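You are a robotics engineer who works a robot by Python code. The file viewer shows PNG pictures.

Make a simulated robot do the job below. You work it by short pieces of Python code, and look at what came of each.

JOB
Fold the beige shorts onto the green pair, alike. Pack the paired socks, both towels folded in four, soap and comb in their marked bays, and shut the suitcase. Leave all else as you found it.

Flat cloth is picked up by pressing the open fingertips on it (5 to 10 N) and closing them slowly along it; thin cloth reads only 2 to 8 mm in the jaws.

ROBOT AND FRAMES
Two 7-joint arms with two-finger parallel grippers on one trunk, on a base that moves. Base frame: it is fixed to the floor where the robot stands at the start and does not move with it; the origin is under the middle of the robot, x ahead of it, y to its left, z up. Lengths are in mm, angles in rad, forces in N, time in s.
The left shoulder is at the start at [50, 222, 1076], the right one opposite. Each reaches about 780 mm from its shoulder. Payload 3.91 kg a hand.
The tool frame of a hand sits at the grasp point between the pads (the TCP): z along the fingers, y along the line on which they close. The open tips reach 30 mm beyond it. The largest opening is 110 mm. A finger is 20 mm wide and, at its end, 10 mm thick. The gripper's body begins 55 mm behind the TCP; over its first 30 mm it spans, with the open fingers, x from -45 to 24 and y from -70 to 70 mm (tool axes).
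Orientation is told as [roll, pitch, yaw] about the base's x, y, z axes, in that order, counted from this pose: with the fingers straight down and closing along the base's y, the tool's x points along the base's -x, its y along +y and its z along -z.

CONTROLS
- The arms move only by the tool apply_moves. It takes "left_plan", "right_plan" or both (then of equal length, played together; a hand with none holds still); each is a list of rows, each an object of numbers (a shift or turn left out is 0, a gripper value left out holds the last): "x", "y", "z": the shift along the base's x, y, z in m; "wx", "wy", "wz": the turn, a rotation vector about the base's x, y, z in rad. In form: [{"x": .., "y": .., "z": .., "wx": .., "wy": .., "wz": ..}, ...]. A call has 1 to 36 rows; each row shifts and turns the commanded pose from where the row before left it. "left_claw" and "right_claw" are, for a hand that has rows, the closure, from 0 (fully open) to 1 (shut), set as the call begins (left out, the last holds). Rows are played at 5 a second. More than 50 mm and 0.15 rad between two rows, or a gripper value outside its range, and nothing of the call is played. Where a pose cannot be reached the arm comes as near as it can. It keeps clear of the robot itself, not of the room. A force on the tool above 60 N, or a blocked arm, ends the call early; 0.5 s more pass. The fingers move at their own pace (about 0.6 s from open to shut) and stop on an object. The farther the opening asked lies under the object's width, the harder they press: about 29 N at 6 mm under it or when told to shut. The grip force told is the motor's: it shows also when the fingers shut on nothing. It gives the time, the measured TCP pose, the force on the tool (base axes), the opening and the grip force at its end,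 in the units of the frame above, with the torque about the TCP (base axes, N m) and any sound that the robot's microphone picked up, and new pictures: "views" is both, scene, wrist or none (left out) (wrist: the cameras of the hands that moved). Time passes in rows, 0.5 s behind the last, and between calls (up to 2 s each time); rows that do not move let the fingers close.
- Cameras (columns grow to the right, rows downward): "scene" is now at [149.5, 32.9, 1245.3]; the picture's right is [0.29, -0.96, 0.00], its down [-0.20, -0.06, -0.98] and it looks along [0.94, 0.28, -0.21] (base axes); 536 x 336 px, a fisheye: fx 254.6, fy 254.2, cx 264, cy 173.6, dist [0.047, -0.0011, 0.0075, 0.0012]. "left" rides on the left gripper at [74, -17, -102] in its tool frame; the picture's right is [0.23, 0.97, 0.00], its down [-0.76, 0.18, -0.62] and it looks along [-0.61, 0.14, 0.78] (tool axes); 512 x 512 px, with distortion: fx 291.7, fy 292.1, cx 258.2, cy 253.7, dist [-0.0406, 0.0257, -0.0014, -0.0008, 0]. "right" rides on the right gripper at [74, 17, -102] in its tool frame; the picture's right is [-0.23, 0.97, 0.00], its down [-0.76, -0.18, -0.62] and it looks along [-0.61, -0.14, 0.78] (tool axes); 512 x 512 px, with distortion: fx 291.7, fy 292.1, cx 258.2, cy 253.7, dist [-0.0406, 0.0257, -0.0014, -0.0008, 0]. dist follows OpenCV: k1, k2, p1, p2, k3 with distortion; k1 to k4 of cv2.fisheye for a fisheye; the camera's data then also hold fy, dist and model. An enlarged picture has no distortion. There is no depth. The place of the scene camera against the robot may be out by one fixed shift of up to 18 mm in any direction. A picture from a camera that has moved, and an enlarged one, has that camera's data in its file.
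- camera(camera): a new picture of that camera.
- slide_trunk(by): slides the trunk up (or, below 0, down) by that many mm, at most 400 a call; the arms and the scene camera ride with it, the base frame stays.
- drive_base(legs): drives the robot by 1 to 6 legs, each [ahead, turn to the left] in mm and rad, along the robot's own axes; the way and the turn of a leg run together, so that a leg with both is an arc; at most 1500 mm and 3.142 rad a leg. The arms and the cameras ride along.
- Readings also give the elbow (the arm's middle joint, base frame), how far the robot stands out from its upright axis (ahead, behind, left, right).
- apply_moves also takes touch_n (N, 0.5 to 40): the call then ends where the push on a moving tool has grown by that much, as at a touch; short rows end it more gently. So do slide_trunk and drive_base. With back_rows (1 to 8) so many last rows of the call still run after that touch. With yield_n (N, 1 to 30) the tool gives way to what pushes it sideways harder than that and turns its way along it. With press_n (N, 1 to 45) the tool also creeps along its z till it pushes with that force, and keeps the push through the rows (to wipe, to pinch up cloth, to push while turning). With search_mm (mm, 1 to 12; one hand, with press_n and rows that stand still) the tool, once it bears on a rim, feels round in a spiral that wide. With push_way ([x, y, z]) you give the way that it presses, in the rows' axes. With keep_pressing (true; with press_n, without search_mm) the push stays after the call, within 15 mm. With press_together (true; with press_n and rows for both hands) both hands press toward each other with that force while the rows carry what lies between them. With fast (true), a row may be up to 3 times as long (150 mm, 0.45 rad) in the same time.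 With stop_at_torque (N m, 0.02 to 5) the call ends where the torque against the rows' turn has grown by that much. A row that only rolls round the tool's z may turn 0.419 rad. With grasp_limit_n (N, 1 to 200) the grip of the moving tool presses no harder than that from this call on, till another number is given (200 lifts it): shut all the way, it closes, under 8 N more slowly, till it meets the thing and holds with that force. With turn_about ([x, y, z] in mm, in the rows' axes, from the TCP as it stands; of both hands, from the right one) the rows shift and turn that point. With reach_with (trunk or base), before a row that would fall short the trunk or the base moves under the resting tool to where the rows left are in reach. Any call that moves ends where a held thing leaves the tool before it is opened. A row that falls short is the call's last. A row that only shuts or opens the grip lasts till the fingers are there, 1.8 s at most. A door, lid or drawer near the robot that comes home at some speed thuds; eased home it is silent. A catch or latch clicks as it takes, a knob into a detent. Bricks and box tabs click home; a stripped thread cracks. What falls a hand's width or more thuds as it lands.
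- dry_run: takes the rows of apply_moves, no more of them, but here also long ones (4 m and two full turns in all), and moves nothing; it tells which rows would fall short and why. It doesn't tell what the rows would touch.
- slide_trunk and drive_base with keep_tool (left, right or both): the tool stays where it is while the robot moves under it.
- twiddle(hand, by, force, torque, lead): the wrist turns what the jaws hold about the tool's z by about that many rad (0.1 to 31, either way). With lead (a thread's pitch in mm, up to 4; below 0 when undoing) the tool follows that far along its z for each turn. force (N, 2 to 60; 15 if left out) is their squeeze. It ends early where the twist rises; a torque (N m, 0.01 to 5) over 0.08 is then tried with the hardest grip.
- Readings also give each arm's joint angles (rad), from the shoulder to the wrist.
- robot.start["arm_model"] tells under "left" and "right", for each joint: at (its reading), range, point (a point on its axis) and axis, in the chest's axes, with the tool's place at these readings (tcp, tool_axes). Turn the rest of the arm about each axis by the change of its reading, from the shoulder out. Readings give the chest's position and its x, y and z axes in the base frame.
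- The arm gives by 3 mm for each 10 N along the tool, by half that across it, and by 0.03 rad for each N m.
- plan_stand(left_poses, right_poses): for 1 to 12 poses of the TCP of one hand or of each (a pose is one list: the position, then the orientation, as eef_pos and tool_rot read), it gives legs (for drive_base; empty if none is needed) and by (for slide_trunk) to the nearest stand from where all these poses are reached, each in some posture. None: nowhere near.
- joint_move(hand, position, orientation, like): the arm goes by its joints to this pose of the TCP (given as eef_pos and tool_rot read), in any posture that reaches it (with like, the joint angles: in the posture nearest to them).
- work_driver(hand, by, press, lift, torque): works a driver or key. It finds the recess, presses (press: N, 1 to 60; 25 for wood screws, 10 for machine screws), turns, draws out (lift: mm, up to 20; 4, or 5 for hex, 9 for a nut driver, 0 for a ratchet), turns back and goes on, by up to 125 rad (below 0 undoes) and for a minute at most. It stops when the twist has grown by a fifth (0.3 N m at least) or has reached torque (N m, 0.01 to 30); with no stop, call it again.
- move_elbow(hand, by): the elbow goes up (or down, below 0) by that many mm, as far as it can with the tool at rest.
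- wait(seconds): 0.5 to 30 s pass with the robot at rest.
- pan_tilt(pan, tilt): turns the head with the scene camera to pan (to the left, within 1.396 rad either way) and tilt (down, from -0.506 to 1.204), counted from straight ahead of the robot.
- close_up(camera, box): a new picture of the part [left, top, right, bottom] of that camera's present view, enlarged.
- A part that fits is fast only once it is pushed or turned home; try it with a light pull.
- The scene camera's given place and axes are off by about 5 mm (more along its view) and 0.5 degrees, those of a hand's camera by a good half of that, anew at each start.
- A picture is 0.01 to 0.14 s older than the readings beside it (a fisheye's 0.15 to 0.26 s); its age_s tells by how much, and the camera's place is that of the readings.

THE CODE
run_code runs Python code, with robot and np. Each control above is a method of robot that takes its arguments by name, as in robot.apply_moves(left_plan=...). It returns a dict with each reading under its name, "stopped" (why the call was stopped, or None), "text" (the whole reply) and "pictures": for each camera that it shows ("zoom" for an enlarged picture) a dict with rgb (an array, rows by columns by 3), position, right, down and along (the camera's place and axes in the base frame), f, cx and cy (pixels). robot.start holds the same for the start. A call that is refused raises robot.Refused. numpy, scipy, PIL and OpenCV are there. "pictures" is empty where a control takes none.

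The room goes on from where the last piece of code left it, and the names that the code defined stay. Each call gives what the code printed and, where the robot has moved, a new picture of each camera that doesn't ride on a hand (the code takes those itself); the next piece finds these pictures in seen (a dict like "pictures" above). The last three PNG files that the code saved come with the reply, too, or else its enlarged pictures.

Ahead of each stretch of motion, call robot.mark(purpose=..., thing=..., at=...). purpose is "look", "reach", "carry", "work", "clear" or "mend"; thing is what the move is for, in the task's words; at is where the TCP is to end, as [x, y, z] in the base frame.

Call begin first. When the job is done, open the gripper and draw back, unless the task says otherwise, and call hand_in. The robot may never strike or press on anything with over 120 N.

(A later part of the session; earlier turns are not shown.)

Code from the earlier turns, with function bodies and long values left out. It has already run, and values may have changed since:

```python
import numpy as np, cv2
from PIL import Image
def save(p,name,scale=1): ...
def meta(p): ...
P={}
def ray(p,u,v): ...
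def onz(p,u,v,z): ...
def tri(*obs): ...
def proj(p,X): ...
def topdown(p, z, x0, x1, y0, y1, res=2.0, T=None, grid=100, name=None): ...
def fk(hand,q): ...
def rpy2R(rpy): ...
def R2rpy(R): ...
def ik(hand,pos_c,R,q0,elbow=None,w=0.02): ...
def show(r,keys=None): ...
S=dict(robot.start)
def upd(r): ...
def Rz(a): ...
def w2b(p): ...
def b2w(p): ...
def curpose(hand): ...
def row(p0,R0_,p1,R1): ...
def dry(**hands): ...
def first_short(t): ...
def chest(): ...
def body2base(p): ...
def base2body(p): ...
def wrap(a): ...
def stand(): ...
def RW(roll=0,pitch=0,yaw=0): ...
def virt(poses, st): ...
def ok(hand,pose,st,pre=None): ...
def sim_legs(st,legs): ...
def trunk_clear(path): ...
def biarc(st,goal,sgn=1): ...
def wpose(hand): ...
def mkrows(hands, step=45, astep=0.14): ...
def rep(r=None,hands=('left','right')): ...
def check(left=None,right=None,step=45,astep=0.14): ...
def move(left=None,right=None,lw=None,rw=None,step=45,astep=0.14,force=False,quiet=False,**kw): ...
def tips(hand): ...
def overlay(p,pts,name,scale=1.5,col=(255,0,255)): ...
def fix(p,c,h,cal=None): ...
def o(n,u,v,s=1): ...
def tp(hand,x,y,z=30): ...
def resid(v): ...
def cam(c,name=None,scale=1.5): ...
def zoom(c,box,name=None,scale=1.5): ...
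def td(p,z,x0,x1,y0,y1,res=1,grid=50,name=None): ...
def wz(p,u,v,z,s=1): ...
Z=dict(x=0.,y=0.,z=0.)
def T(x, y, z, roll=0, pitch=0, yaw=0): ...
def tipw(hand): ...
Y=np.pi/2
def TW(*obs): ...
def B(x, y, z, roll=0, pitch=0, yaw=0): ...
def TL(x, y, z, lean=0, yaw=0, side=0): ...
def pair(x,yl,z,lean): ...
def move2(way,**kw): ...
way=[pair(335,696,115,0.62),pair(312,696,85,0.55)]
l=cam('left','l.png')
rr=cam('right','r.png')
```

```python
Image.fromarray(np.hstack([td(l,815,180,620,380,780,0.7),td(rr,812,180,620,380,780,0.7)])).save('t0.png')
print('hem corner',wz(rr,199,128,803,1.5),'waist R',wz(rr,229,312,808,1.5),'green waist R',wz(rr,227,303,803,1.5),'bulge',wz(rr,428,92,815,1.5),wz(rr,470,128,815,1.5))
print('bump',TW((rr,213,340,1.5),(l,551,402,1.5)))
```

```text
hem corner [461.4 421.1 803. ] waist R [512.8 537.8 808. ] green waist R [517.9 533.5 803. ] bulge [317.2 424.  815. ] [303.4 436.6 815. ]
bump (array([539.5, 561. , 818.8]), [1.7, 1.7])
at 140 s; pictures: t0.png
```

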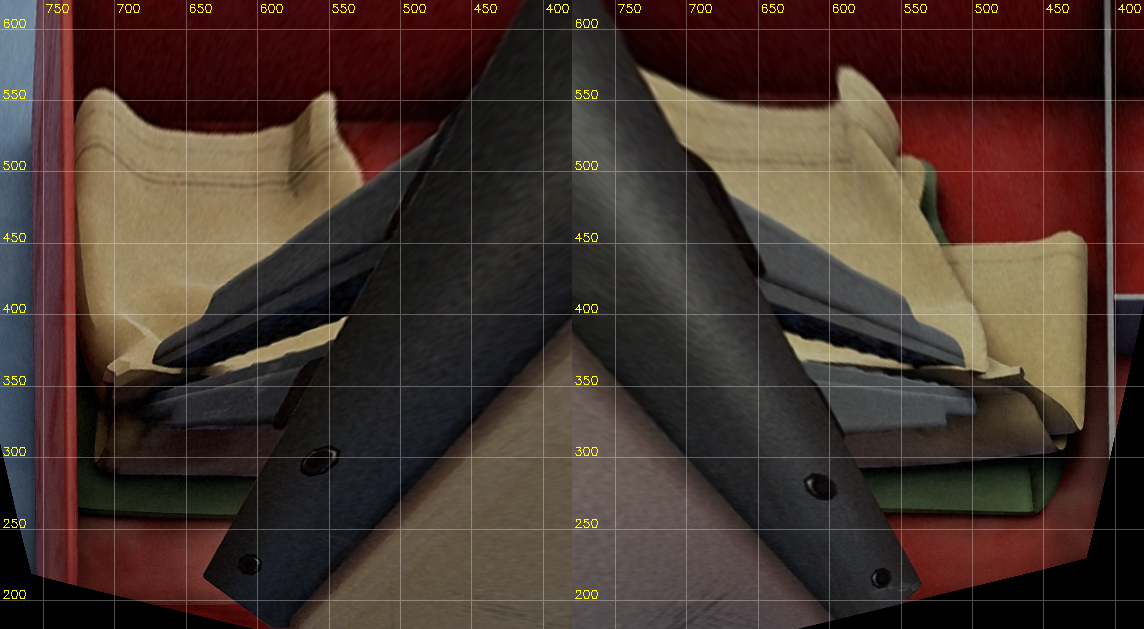

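```python
way=[pair(298,697,68,0.4),pair(290,697,54,0.27)]
r=move2(way,step=10)
l0=cam('left'); r0=cam('right')
r=move2([pair(287,697,54,0.22)],lw=40,rw=40,step=1.2)
l=cam('left'); rr=cam('right'); zoom('scene',[230,70,470,310],'z0.png');
Image.fromarray(np.vstack([np.hstack([l0['rgb'][:360],r0['rgb'][:360]]),np.hstack([l['rgb'][:360],rr['rgb'][:360]])])).resize((1400,984),Image.LANCZOS).save('a.png')
```

```text
> left joints allow a turn about the tool's z of: [2.793, -3.665]
  > right joints allow a turn about the tool's z of: [3.665, -2.269]
left W [282.1 697.  862.2] rpy [ 0.26 -0.   -1.57] F [1.8 4.5 1. ] w 7.8 g 19.6 elb [ 174.  975. 1098.] q [ 1.57 -0.03 -1.76  1.41  1.33 -1.35 -0.08]
right W [282.7 479.3 862.5] rpy [-0.26  0.    1.57] F [0.1 2.9 5.4] w 6.8 g 22.5 elb [  16.  295. 1087.] q [ 1.48  1.15 -1.65  1.92  1.28 -1.25 -0.75]
stand [-172.573  781.137   -0.    1101.6  ]
  > left joints allow a turn about the tool's z of: [2.793, -3.142]
  > right joints allow a turn about the tool's z of: [3.84, -2.269]
left W [280.4 697.1 861.8] rpy [ 0.22 -0.   -1.57] F [0.7 4.9 0.4] w 39.7 g 0.0 elb [ 174.  975. 1095.] q [ 1.56 -0.03 -1.74  1.38  1.37 -1.37 -0.12]
right W [280.7 479.1 861.5] rpy [-0.22  0.    1.57] F [-0.8  2.4  4. ] w 39.7 g 0.1 elb [  19.  297. 1087.] q [ 1.48  1.14 -1.65  1.9   1.32 -1.28 -0.77]
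stand [-172.592  781.039   -0.    1101.6  ]
at 142 s; pictures: scene, z0.png, a.png
```

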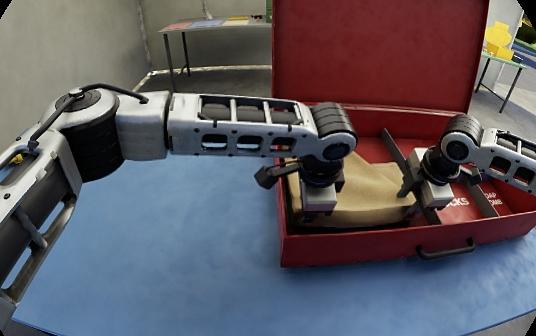

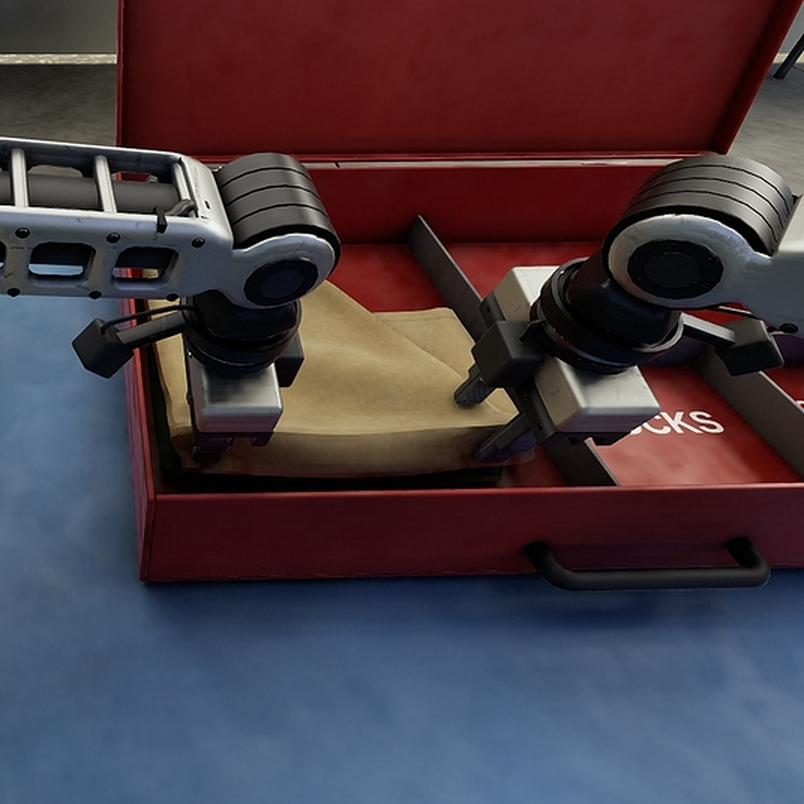

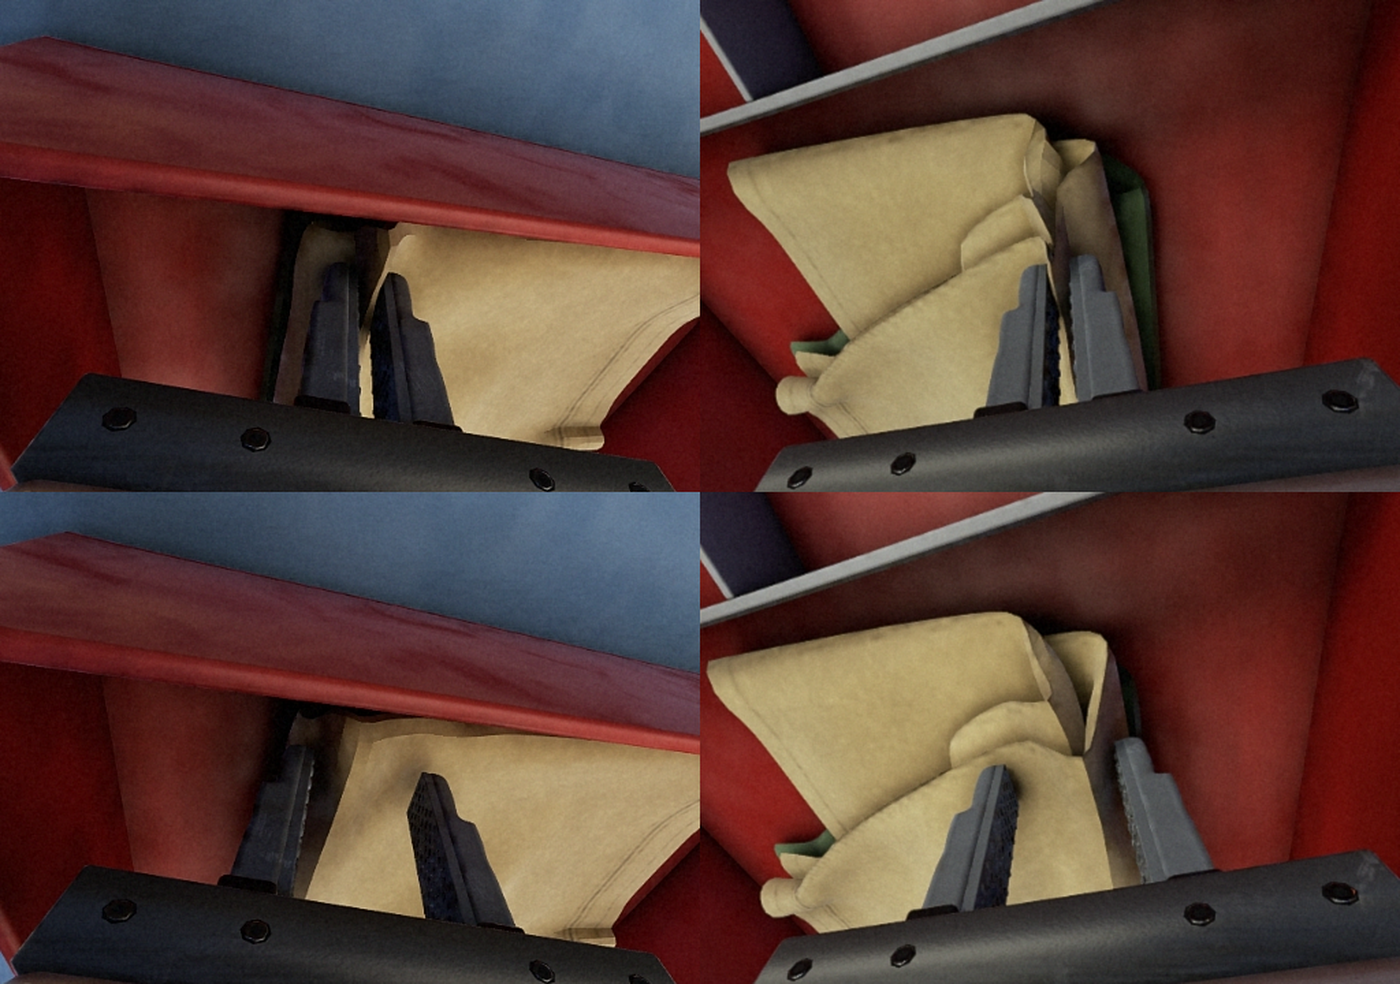

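```python
robot.mark(purpose='clear',thing='beige shorts',at=w2b([230,700,1000]).tolist())
r=move2([pair(268,697,50,0.08),pair(248,697,46,0)],step=8,quiet=True)
r=move([TL(240,697,130,0,-Y),TL(230,900,190,0,-Y+0.3)],[TL(240,479,130,0,Y),TL(200,330,200,0,Y-0.5)],step=40)
z=zoom('scene',[260,110,430,280],'z0.png',1.6); td(z,818,180,620,380,780,0.6,name='t1.png');
```

```text
> left joints allow a turn about the tool's z of: [2.967, -3.491]
  > right joints allow a turn about the tool's z of: [3.665, -2.094]
left W [230.3 899.4 998.4] rpy [ 0.   -0.   -1.27] F [0.4 4.2 1.3] w 39.7 g 0.0 elb [ 123. 1165. 1150.] q [ 1.76  0.64 -1.51  1.88  1.77 -1.69 -0.02]
right W [ 200.8  329.7 1009.4] rpy [0.   0.   1.07] F [-1.3  2.4  0.1] w 39.7 g 0.0 elb [ -68.  266. 1114.] q [ 1.76  1.45 -1.46  1.74  1.65 -1.87 -0.77]
stand [-172.592  781.039   -0.    1101.2  ]
at 146 s; pictures: scene, z0.png, t1.png
```

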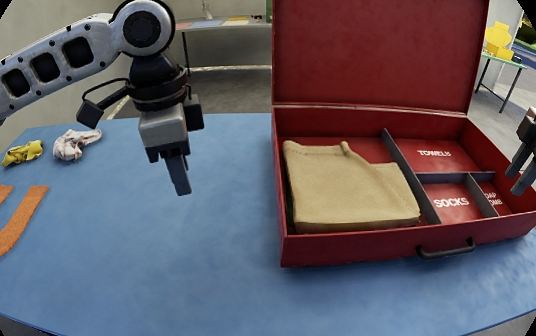

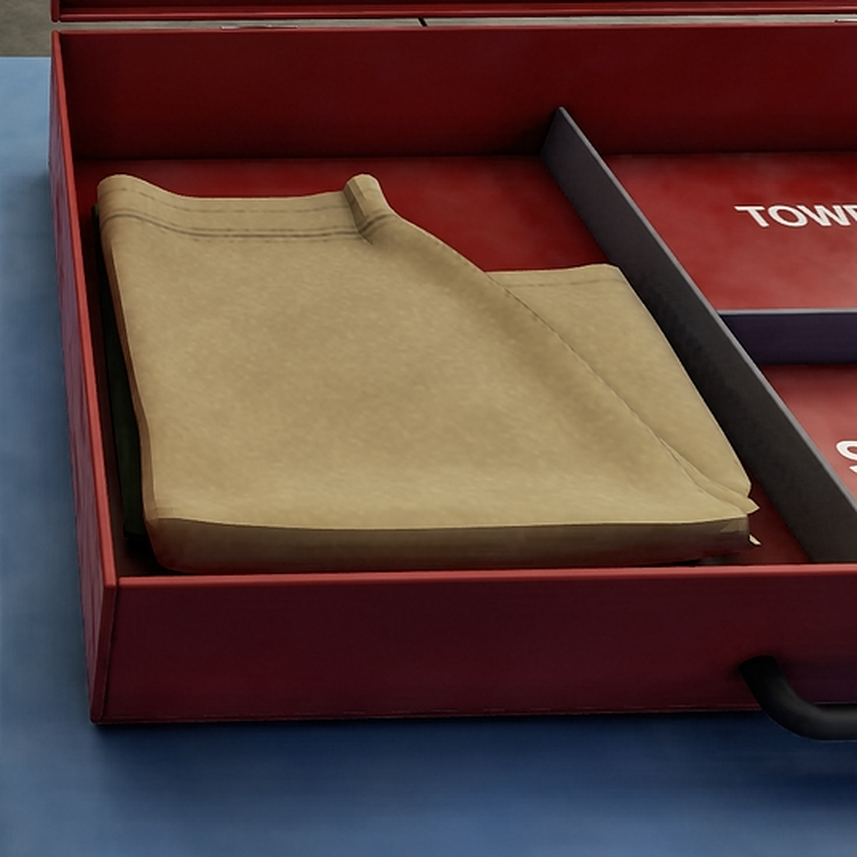

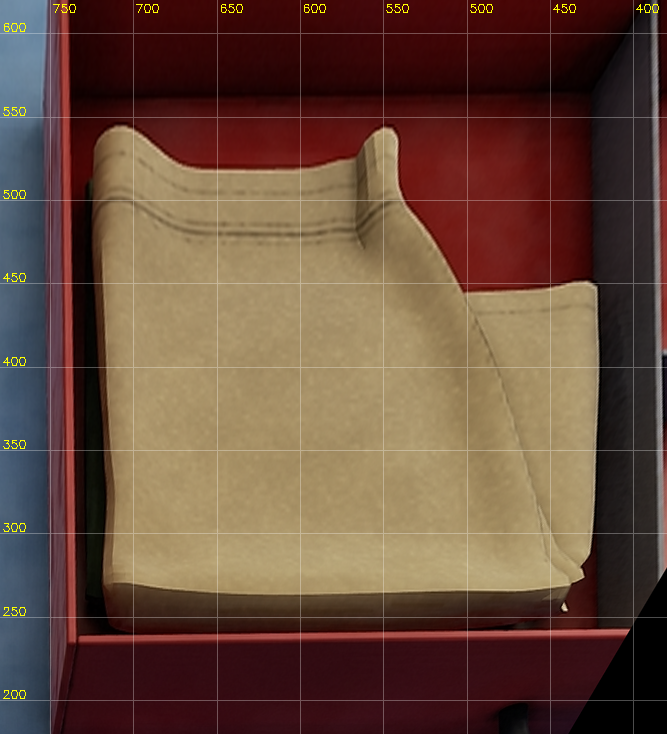

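```python
rr=zoom('right',[60,40,380,360],'r.png'); l=zoom('left',[130,60,450,380],'l.png')
s=zoom('scene',[0,110,150,260],'s.png')
```

```text
at 146 s; pictures: r.png, l.png, s.png
```

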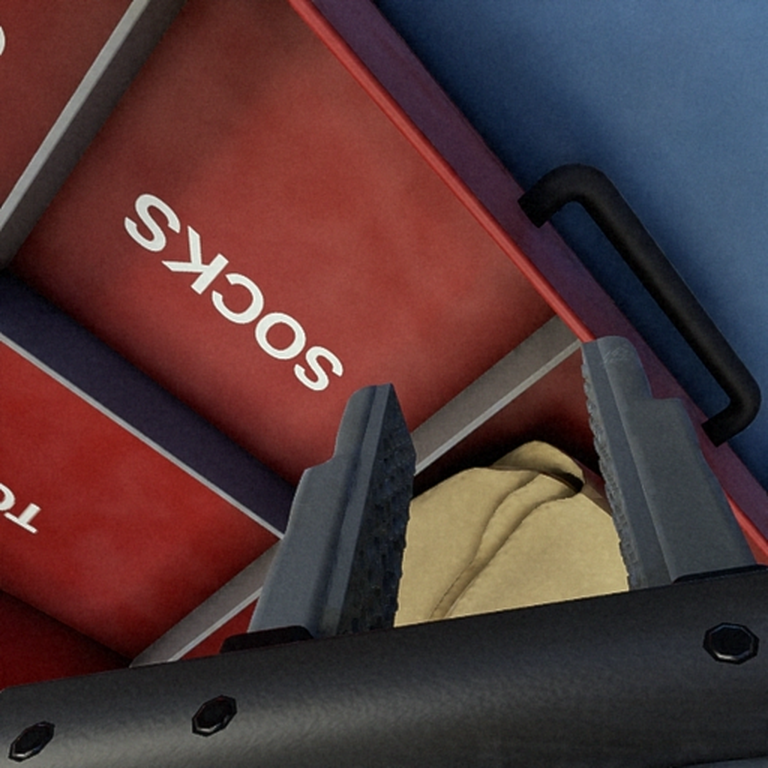

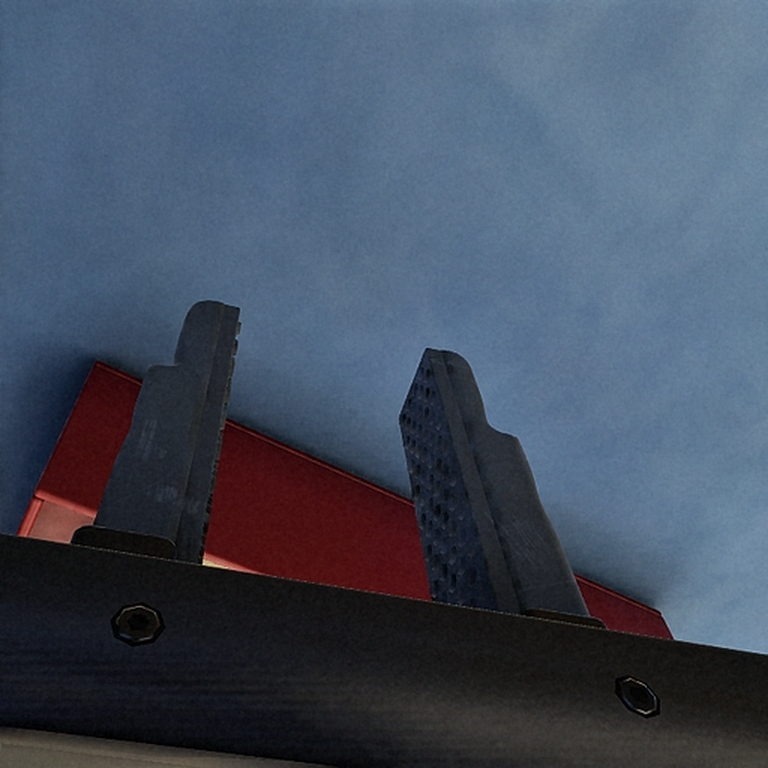

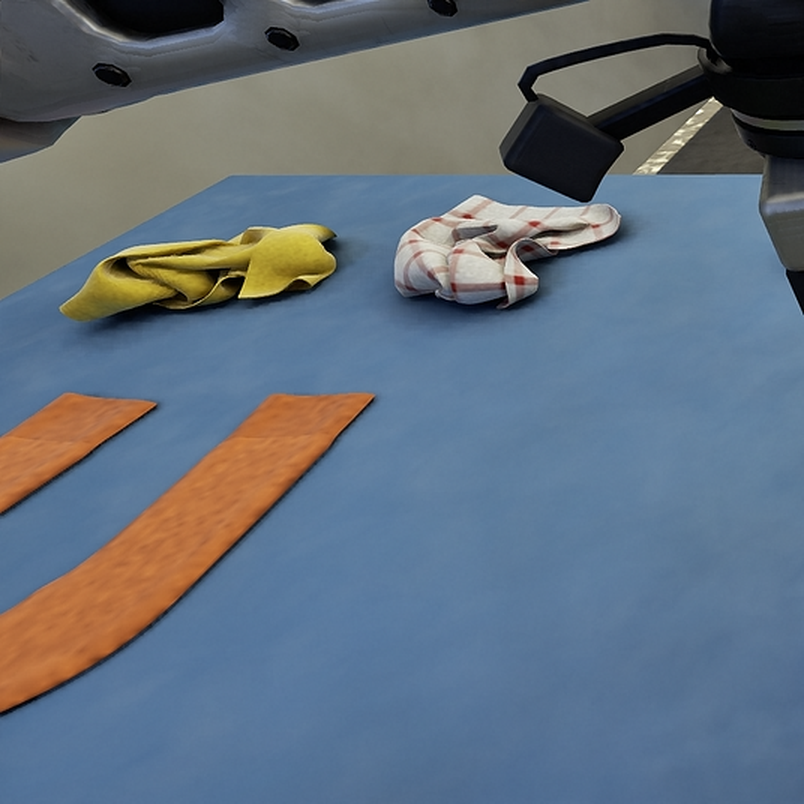

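```python
robot.mark(purpose='work',thing='beige shorts, smoothing the waist corner',at=w2b([495,585,850]).tolist())
r=move(None,[TL(400,560,170,0.2,0.3),TL(500,585,110,0.3,0)],rw=12,step=45)
rr=cam('right','r.png')
td(rr,815,380,620,480,760,0.4,name='t1.png');
```

```text
> right joints allow a turn about the tool's z of: [2.443, -3.316]
right W [489.9 585.7 917.8] rpy [ 0.  -0.3 -0. ] F [ 0.4  0.9 -1. ] w 11.8 g 0.0 elb [ 165.  481. 1098.] q [ 1.56  0.33 -1.54  0.77  1.42 -1.31  0.46]
stand [-172.71   780.961   -0.    1101.4  ]
at 148 s; pictures: scene, r.png, t1.png
```

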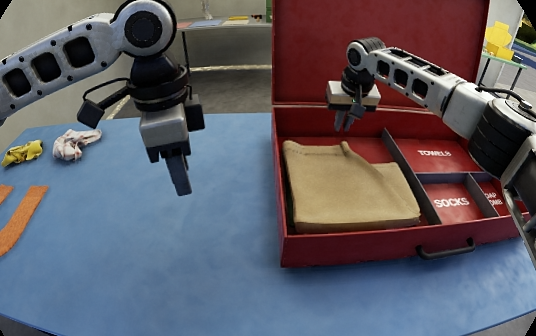

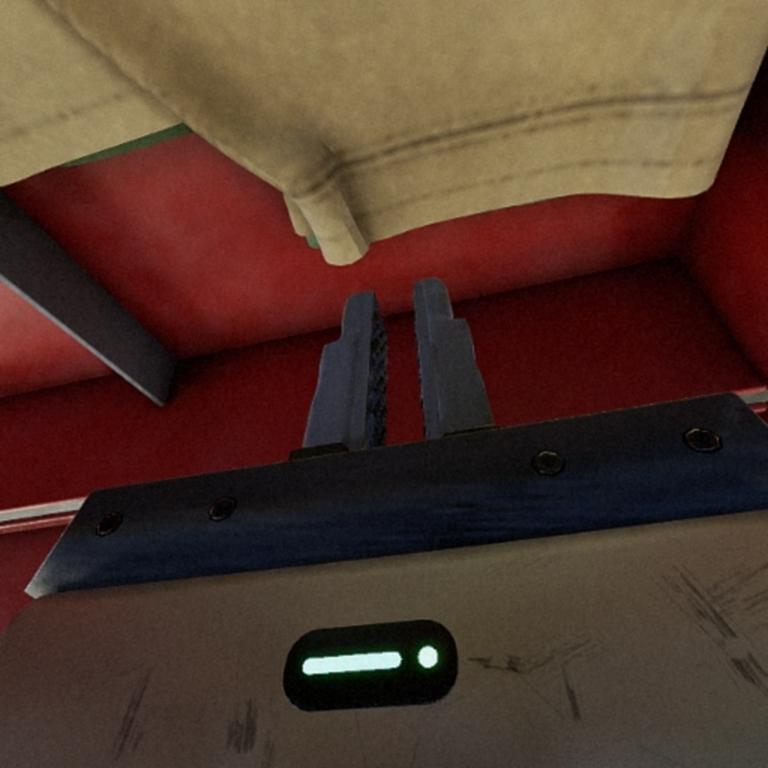

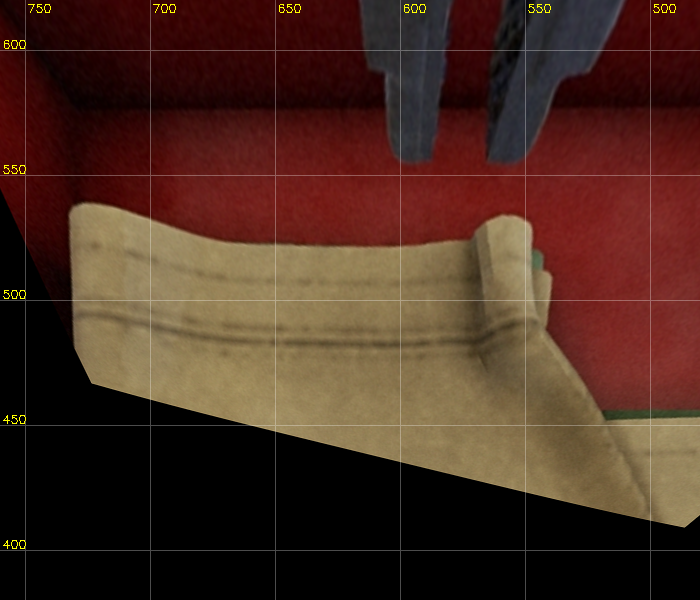

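```python
print('bump top',TW((rr,343,265,1.5),(z,364,175,1.6)),'left corner',TW((rr,700,195,1.5),(z,118,175,1.6)),'band step',TW((rr,338,163,1.5),(z,364,236,1.6)))
```

```text
bump top (array([515.6, 560.1, 837.4]), [0.6, 0.6]) left corner (array([520.8, 712.7, 835.8]), [1.3, 1.3]) band step (array([478.6, 567.5, 819.4]), [2.8, 2.8])
at 148 s; pictures: none, as the robot has not moved
```

```python
r=move(None,[TL(499,592,42,0.25,0),TL(499,562,41,0.25,0),TL(499,548,37,0.25,0),TL(499,540,37,0.25,0)],step=[30,10,8,8])
rr=cam('right','r0.png')
robot.mark(purpose='clear',thing='beige shorts',at=w2b([250,520,1000]).tolist())
r=move(None,[TL(490,538,120,0.25,0),TL(400,500,190,0.25,0)],step=45)
rr=cam('right','r.png'); z=zoom('scene',[260,110,430,280],'z0.png',1.6)
```

```text
> right joints allow a turn about the tool's z of: [2.618, -3.316]
right W [491.9 539.2 845.1] rpy [-0.   -0.25 -0.01] F [ 1.   3.2 -0.5] w 11.8 g 0.0 elb [ 164.  484. 1064.] q [ 1.44  0.32 -1.56  0.59  1.45 -1.21  0.29]
stand [-172.71   780.961   -0.    1101.7  ]
  > right joints allow a turn about the tool's z of: [2.443, -3.491]
right W [392.6 500.1 998.5] rpy [-0.   -0.26  0.01] F [ 1.   0.4 -1.3] w 11.8 g 0.1 elb [  97.  359. 1132.] q [ 1.71  0.8  -1.52  1.38  1.49 -1.52  0.57]
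stand [-172.455  781.216   -0.    1100.6  ]
at 152 s; pictures: scene, r0.png, r.png, z0.png
```

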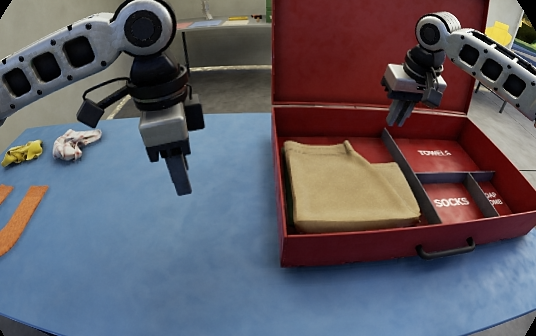

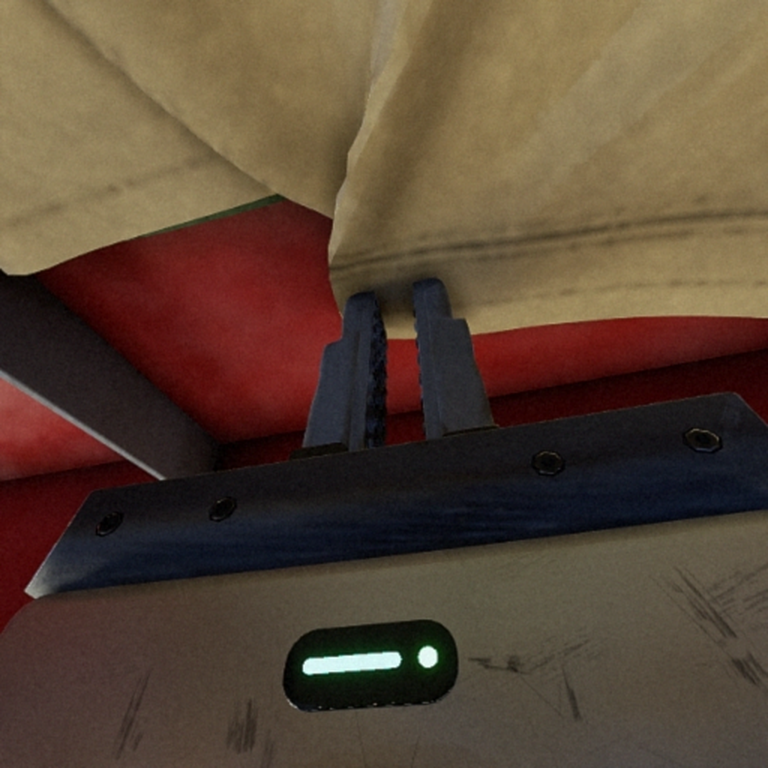

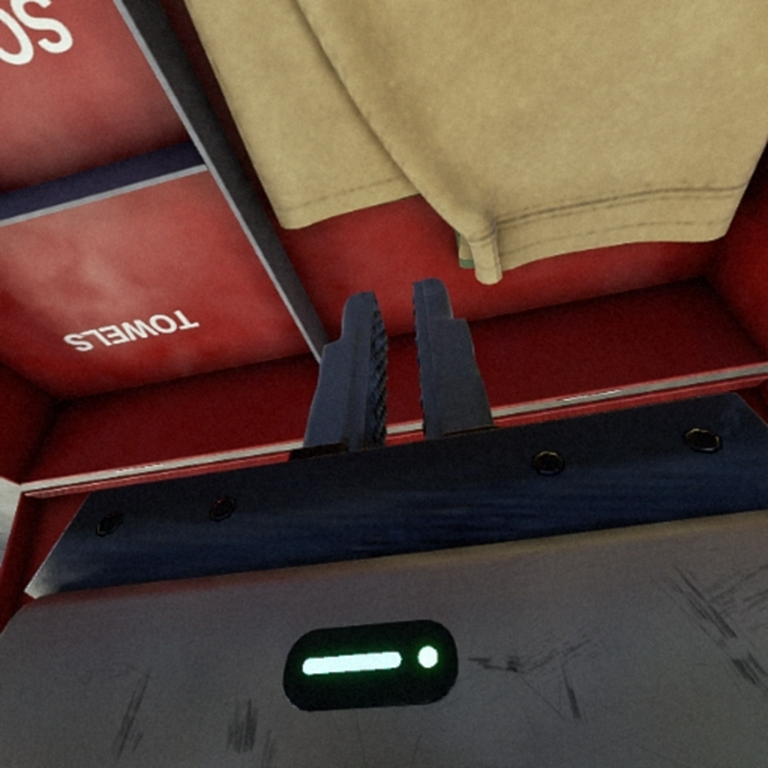

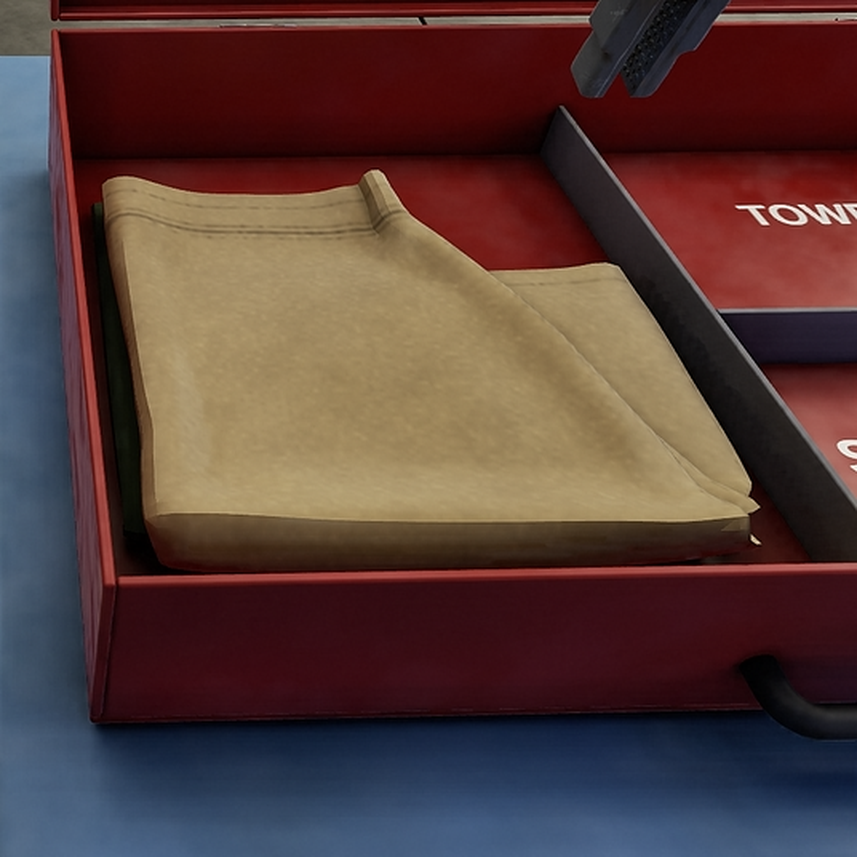

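```python
robot.mark(purpose='reach',thing='socks',at=w2b([385,1650,820]).tolist())
r=move([B(350,330,1000,0,-0.2,-0.5)],[B(350,-400,1000,0,-0.2,0)],lw=55,rw=55,quiet=True)
st=stand()
r=upd(robot.drive_base(legs=[[-95,0],[0,float(np.pi/2-st[2])],[640,0],[0,-0.8]])); rep(r)
s=cam('scene','s.png',2); P['s13']=s
td(s,782,-50,800,1000,2000,1.1,grid=100,name='t0.png');
```

```text
left W [-230.2 1904.3 1000. ] rpy [ 0.   -0.2   0.26] F [-1.2  1.6 -0.8] w 54.6 g 0.0 elb [-544. 1865. 1112.] q [ 1.75  1.48 -1.44  2.18  1.72 -1.62  0.22]
right W [ 271.5 1374.2  999.2] rpy [ 0.   -0.2   0.75] F [-1.5  1.  -1. ] w 55.5 g 0.1 elb [ 145. 1089. 1107.] q [ 1.74  1.59 -1.43  2.09  1.63 -1.67  0.51]
stand [-2.580340e+02  1.424097e+03  7.570000e-01  1.101500e+03]
at 164 s; pictures: scene, s.png, t0.png
```

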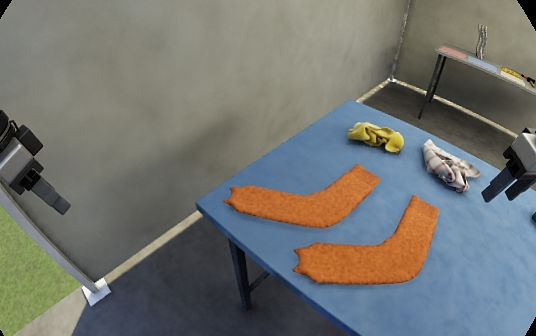

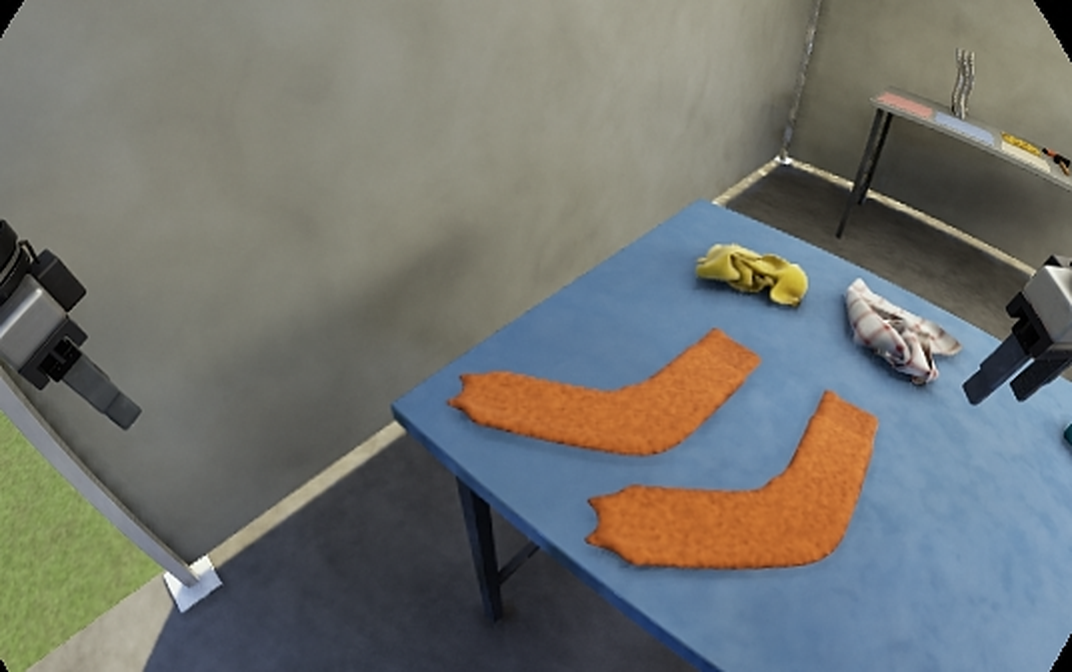

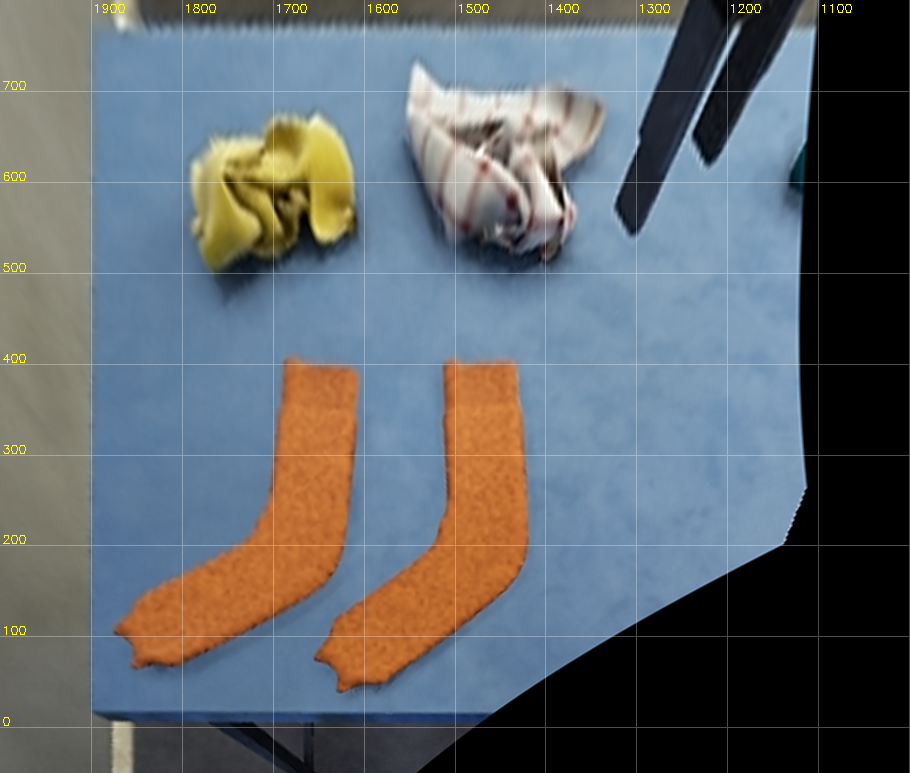

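```python
zs=zoom('scene',[215,110,445,330]); P['zs']=zs; td(zs,783,0,450,1380,1920,0.55,name='t0.png')
zy=zoom('scene',[340,100,412,172],'z0.png',1.6); zc=zoom('scene',[412,128,488,204],'z1.png',1.6); P['zy1']=zy; P['zc1']=zc
```

```text
at 164 s; pictures: t0.png, z0.png, z1.png
```

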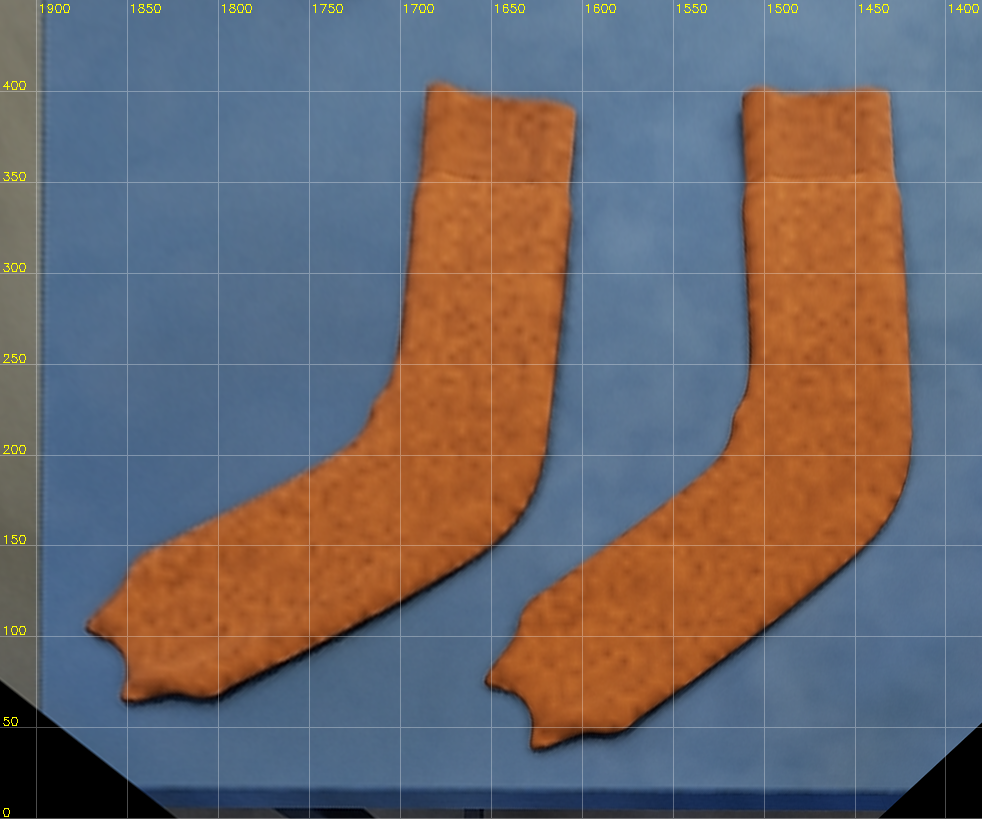

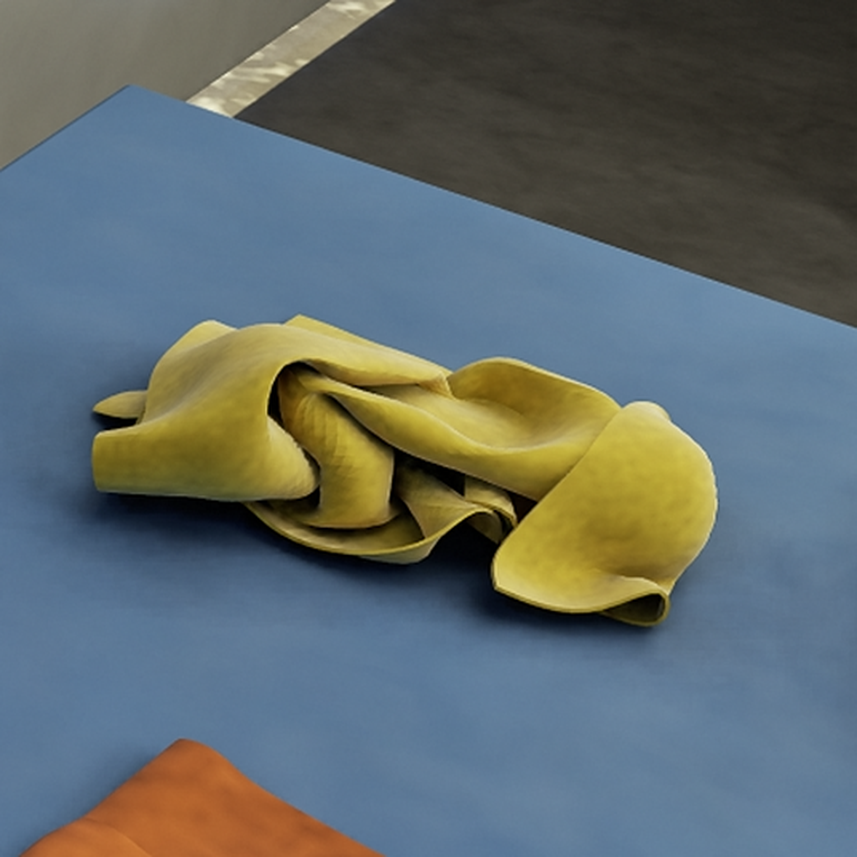

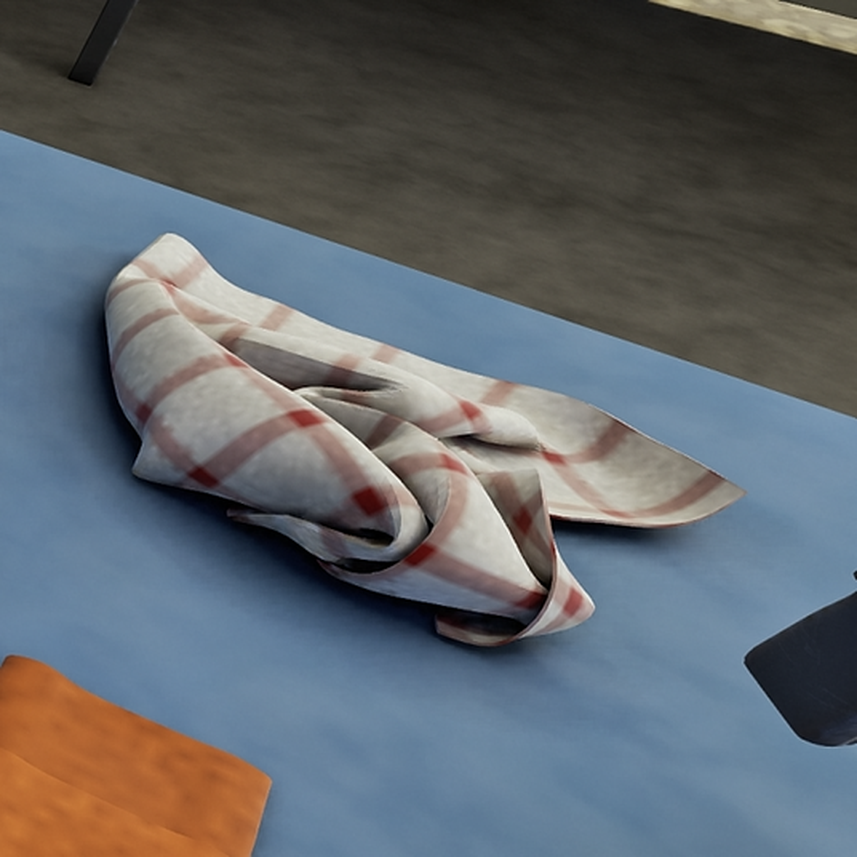

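```python
cA=(368,1471,0.017); tA=(94,1597,-0.895); cB=(367,1649,-0.133); tB=(114.5,1816,-1.045)
def PT(p,z,lean=0): return T(p[0],p[1],z,0,-lean,p[2])
def mix(p,q,f): return tuple(np.array(p)*(1-f)+np.array(q)*f)
L=[PT(tA,90),PT(tA,20),PT(tA,4),PT(mix(tA,tB,0.2),50),PT(tB,12)]; Rr=[PT(cA,90,0.1),PT(cA,20,0.1),PT(cA,4,0.1),PT(mix(cA,cB,0.2),50,0.2),PT(cB,12,0.3)]
print(check(L,Rr))
r=move(L[:1]+[PT(tA,45)],Rr[:1]+[PT(cA,45,0.1)],lw=44,rw=44)
l=cam('left'); rr=cam('right')
Image.fromarray(np.hstack([td(l,783,0,220,1480,1700,0.4),td(rr,783,240,460,1360,1580,0.4)])).save('t0.png')
```

```text
every row is in reach
  > left joints allow a turn about the tool's z of: [2.793, -3.142]
  > right joints allow a turn about the tool's z of: [1.745, -4.189]
left W [  93.6 1597.   854.1] rpy [-0.  -0.  -0.9] F [-3.9  4.8  0.6] w 43.7 g 0.1 elb [-126. 1783. 1077.] q [ 1.49 -0.11 -1.68  1.41  1.51 -1.46 -0.13]
right W [ 364.5 1470.8  853.7] rpy [-0.   -0.1   0.02] F [ 0.1 -0.7 -0.9] w 44.3 g 0.1 elb [ 217. 1216. 1082.] q [ 1.44  1.1  -1.58  1.51  1.43 -1.4   1.17]
stand [-2.581920e+02  1.423822e+03  7.570000e-01  1.102100e+03]
at 167 s; pictures: scene, t0.png
```

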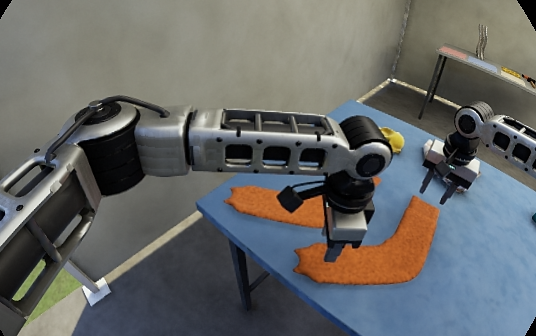

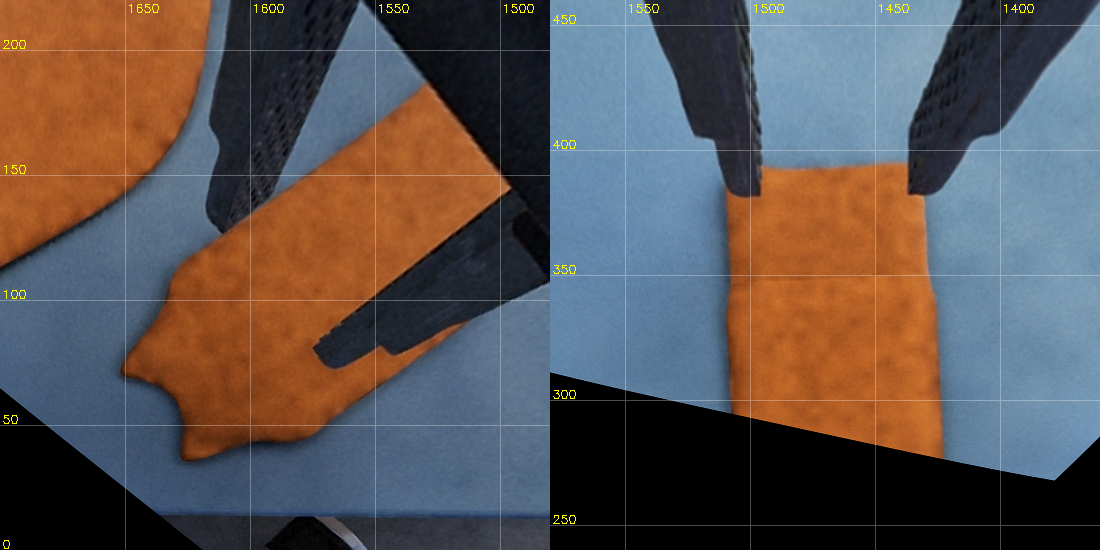

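```python
def pinch(hands,n=7,rows=6,close=True):
    base=np.mean([S[h+'_ft_force'][2] for h in hands]); f0={h:S[h+'_ft_force'][2] for h in hands}
    pn=float(np.clip(n+max(0,base)*0.5,5,10))
    r=upd(robot.apply_moves(**{h+'_plan':[Z]*rows for h in hands},press_n=pn,push_way=[0,0,-1]))
    weak=[h for h in hands if S[h+'_ft_force'][2]<pn-2.5]
    if weak: r=upd(robot.apply_moves(**{h+'_plan':[Z]*4 for h in hands},press_n=pn,push_way=[0,0,-1]))
    print('pressed',{h:(tipw(h).tolist(),f0[h],S[h+'_ft_force'][2]) for h in hands})
    if close:
        r=upd(robot.apply_moves(**{h+'_plan':[Z]*6 for h in hands},**{h+'_claw':1 for h in hands},press_n=pn,push_way=[0,0,-1],grasp_limit_n=40)); rep(r,hands)
    return r
def both(name='a.png',h=400,sc=1.35):
    l=cam('left'); rr=cam('right')
    im=Image.fromarray(np.hstack([l['rgb'][:h],rr['rgb'][:h]])); im.resize((int(im.width*sc),int(im.height*sc)),Image.LANCZOS).save(name); return l,rr
off=np.array([-4,-2,0]); cA,tA,cB,tB=[tuple(np.array(p)+off) for p in (cA,tA,cB,tB)]
r=move([PT(tA,8)],[PT(cA,9,0.1)],step=25,quiet=True)
pinch(['left','right'])
l,rr=both()
```

```text
pressed {'left': ([90.7, 1595.3, 3.1], -0.1, 7.7), 'right': ([365.1, 1469.3, 3.9], -0.4, 7.0)}
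  > left joints allow a turn about the tool's z of: [2.793, -3.142]
  > right joints allow a turn about the tool's z of: [1.745, -4.189]
left W [  90.2 1594.7  812.2] rpy [ 0.    0.   -0.89] F [-4.1  2.8  7.1] w 4.3 g 3.7 elb [-126. 1779. 1053.] q [ 1.41 -0.12 -1.73  1.38  1.44 -1.4  -0.12]
right W [ 361.7 1469.6  812.7] rpy [-0.   -0.1   0.02] F [1.  0.3 6.9] w 6.2 g 5.5 elb [ 216. 1219. 1067.] q [ 1.35  1.08 -1.6   1.49  1.38 -1.3   1.18]
stand [-2.590350e+02  1.423687e+03  7.570000e-01  1.102100e+03]
at 175 s; pictures: scene, a.png
```

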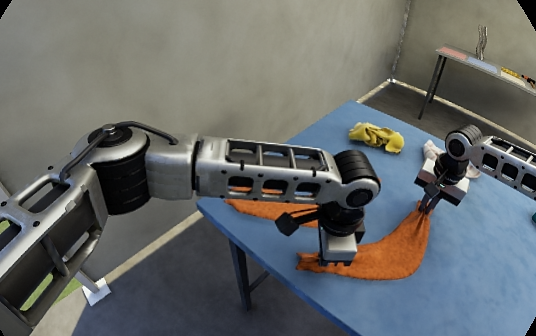

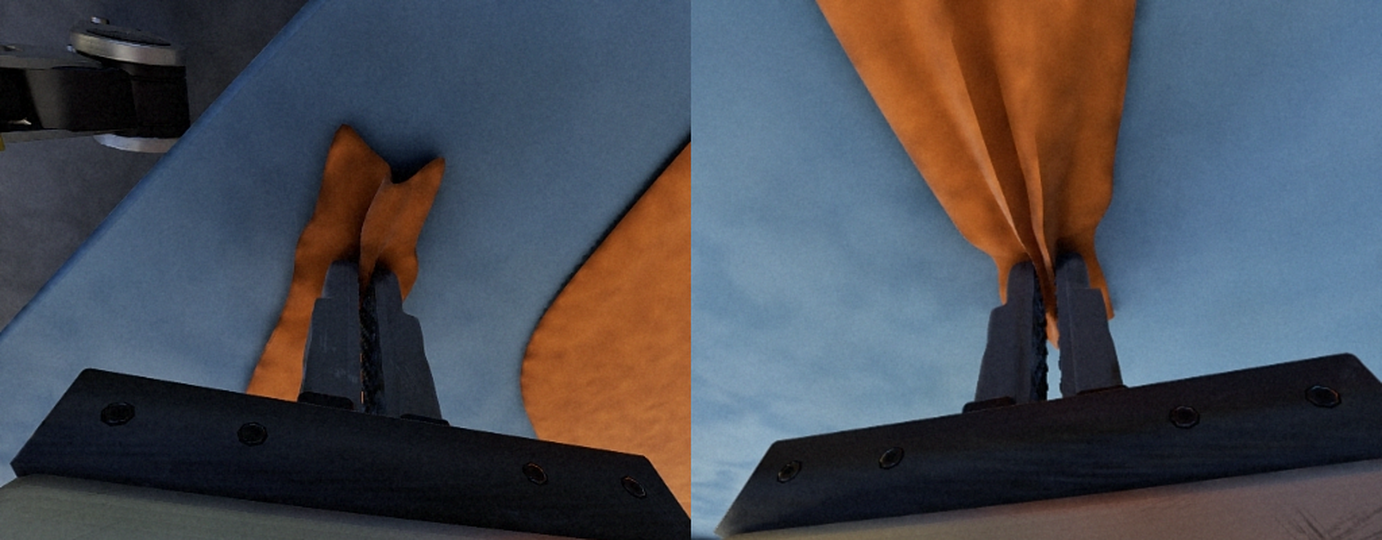

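```python
robot.mark(purpose='work',thing='socks, one laid on the other',at=w2b([363,1647,822]).tolist())
r=upd(robot.apply_moves(left_plan=[Z]*1,right_plan=[Z]*1,left_claw=1,right_claw=1,grasp_limit_n=200)); print(S['left_grasp_force'],S['right_grasp_force'],S['left_width'],S['right_width'])
fs=[(0.08,30),(0.3,62),(0.6,62),(0.85,32),(1.0,12)]
r=move([PT(mix(tA,tB,f),z) for f,z in fs],[PT(mix(cA,cB,f),z+1,0.1+0.15*f) for f,z in fs],step=20)
l,rr=both(); zs=zoom('scene',[200,100,430,330],'z0.png')
Image.fromarray(np.hstack([td(zs,786,0,450,1550,1920,0.7),td(l,786,0,450,1550,1920,0.7),td(rr,786,0,450,1550,1920,0.7)])).save('t0.png')
```

```text
4.1 5.8 4.3 6.2
  > left joints allow a turn about the tool's z of: [2.094, -3.84]
  > right joints allow a turn about the tool's z of: [1.571, -4.363]
left W [ 111.  1814.7  818.7] rpy [-0.    0.   -1.05] F [-3.5  3.9  0.2] w 4.0 g 3.5 elb [-172. 1835. 1059.] q [ 1.43  0.13 -1.67  1.01  1.51 -1.4  -0.9 ]
right W [ 355.6 1647.1  815.9] rpy [ 0.01 -0.24 -0.13] F [-0.  -0.6 -0.8] w 5.9 g 5.0 elb [ 211. 1385. 1052.] q [ 1.39  0.51 -1.59  1.03  1.25 -1.35  1.46]
stand [-2.580740e+02  1.423901e+03  7.570000e-01  1.101800e+03]
at 179 s; pictures: scene, a.png, z0.png, t0.png
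```

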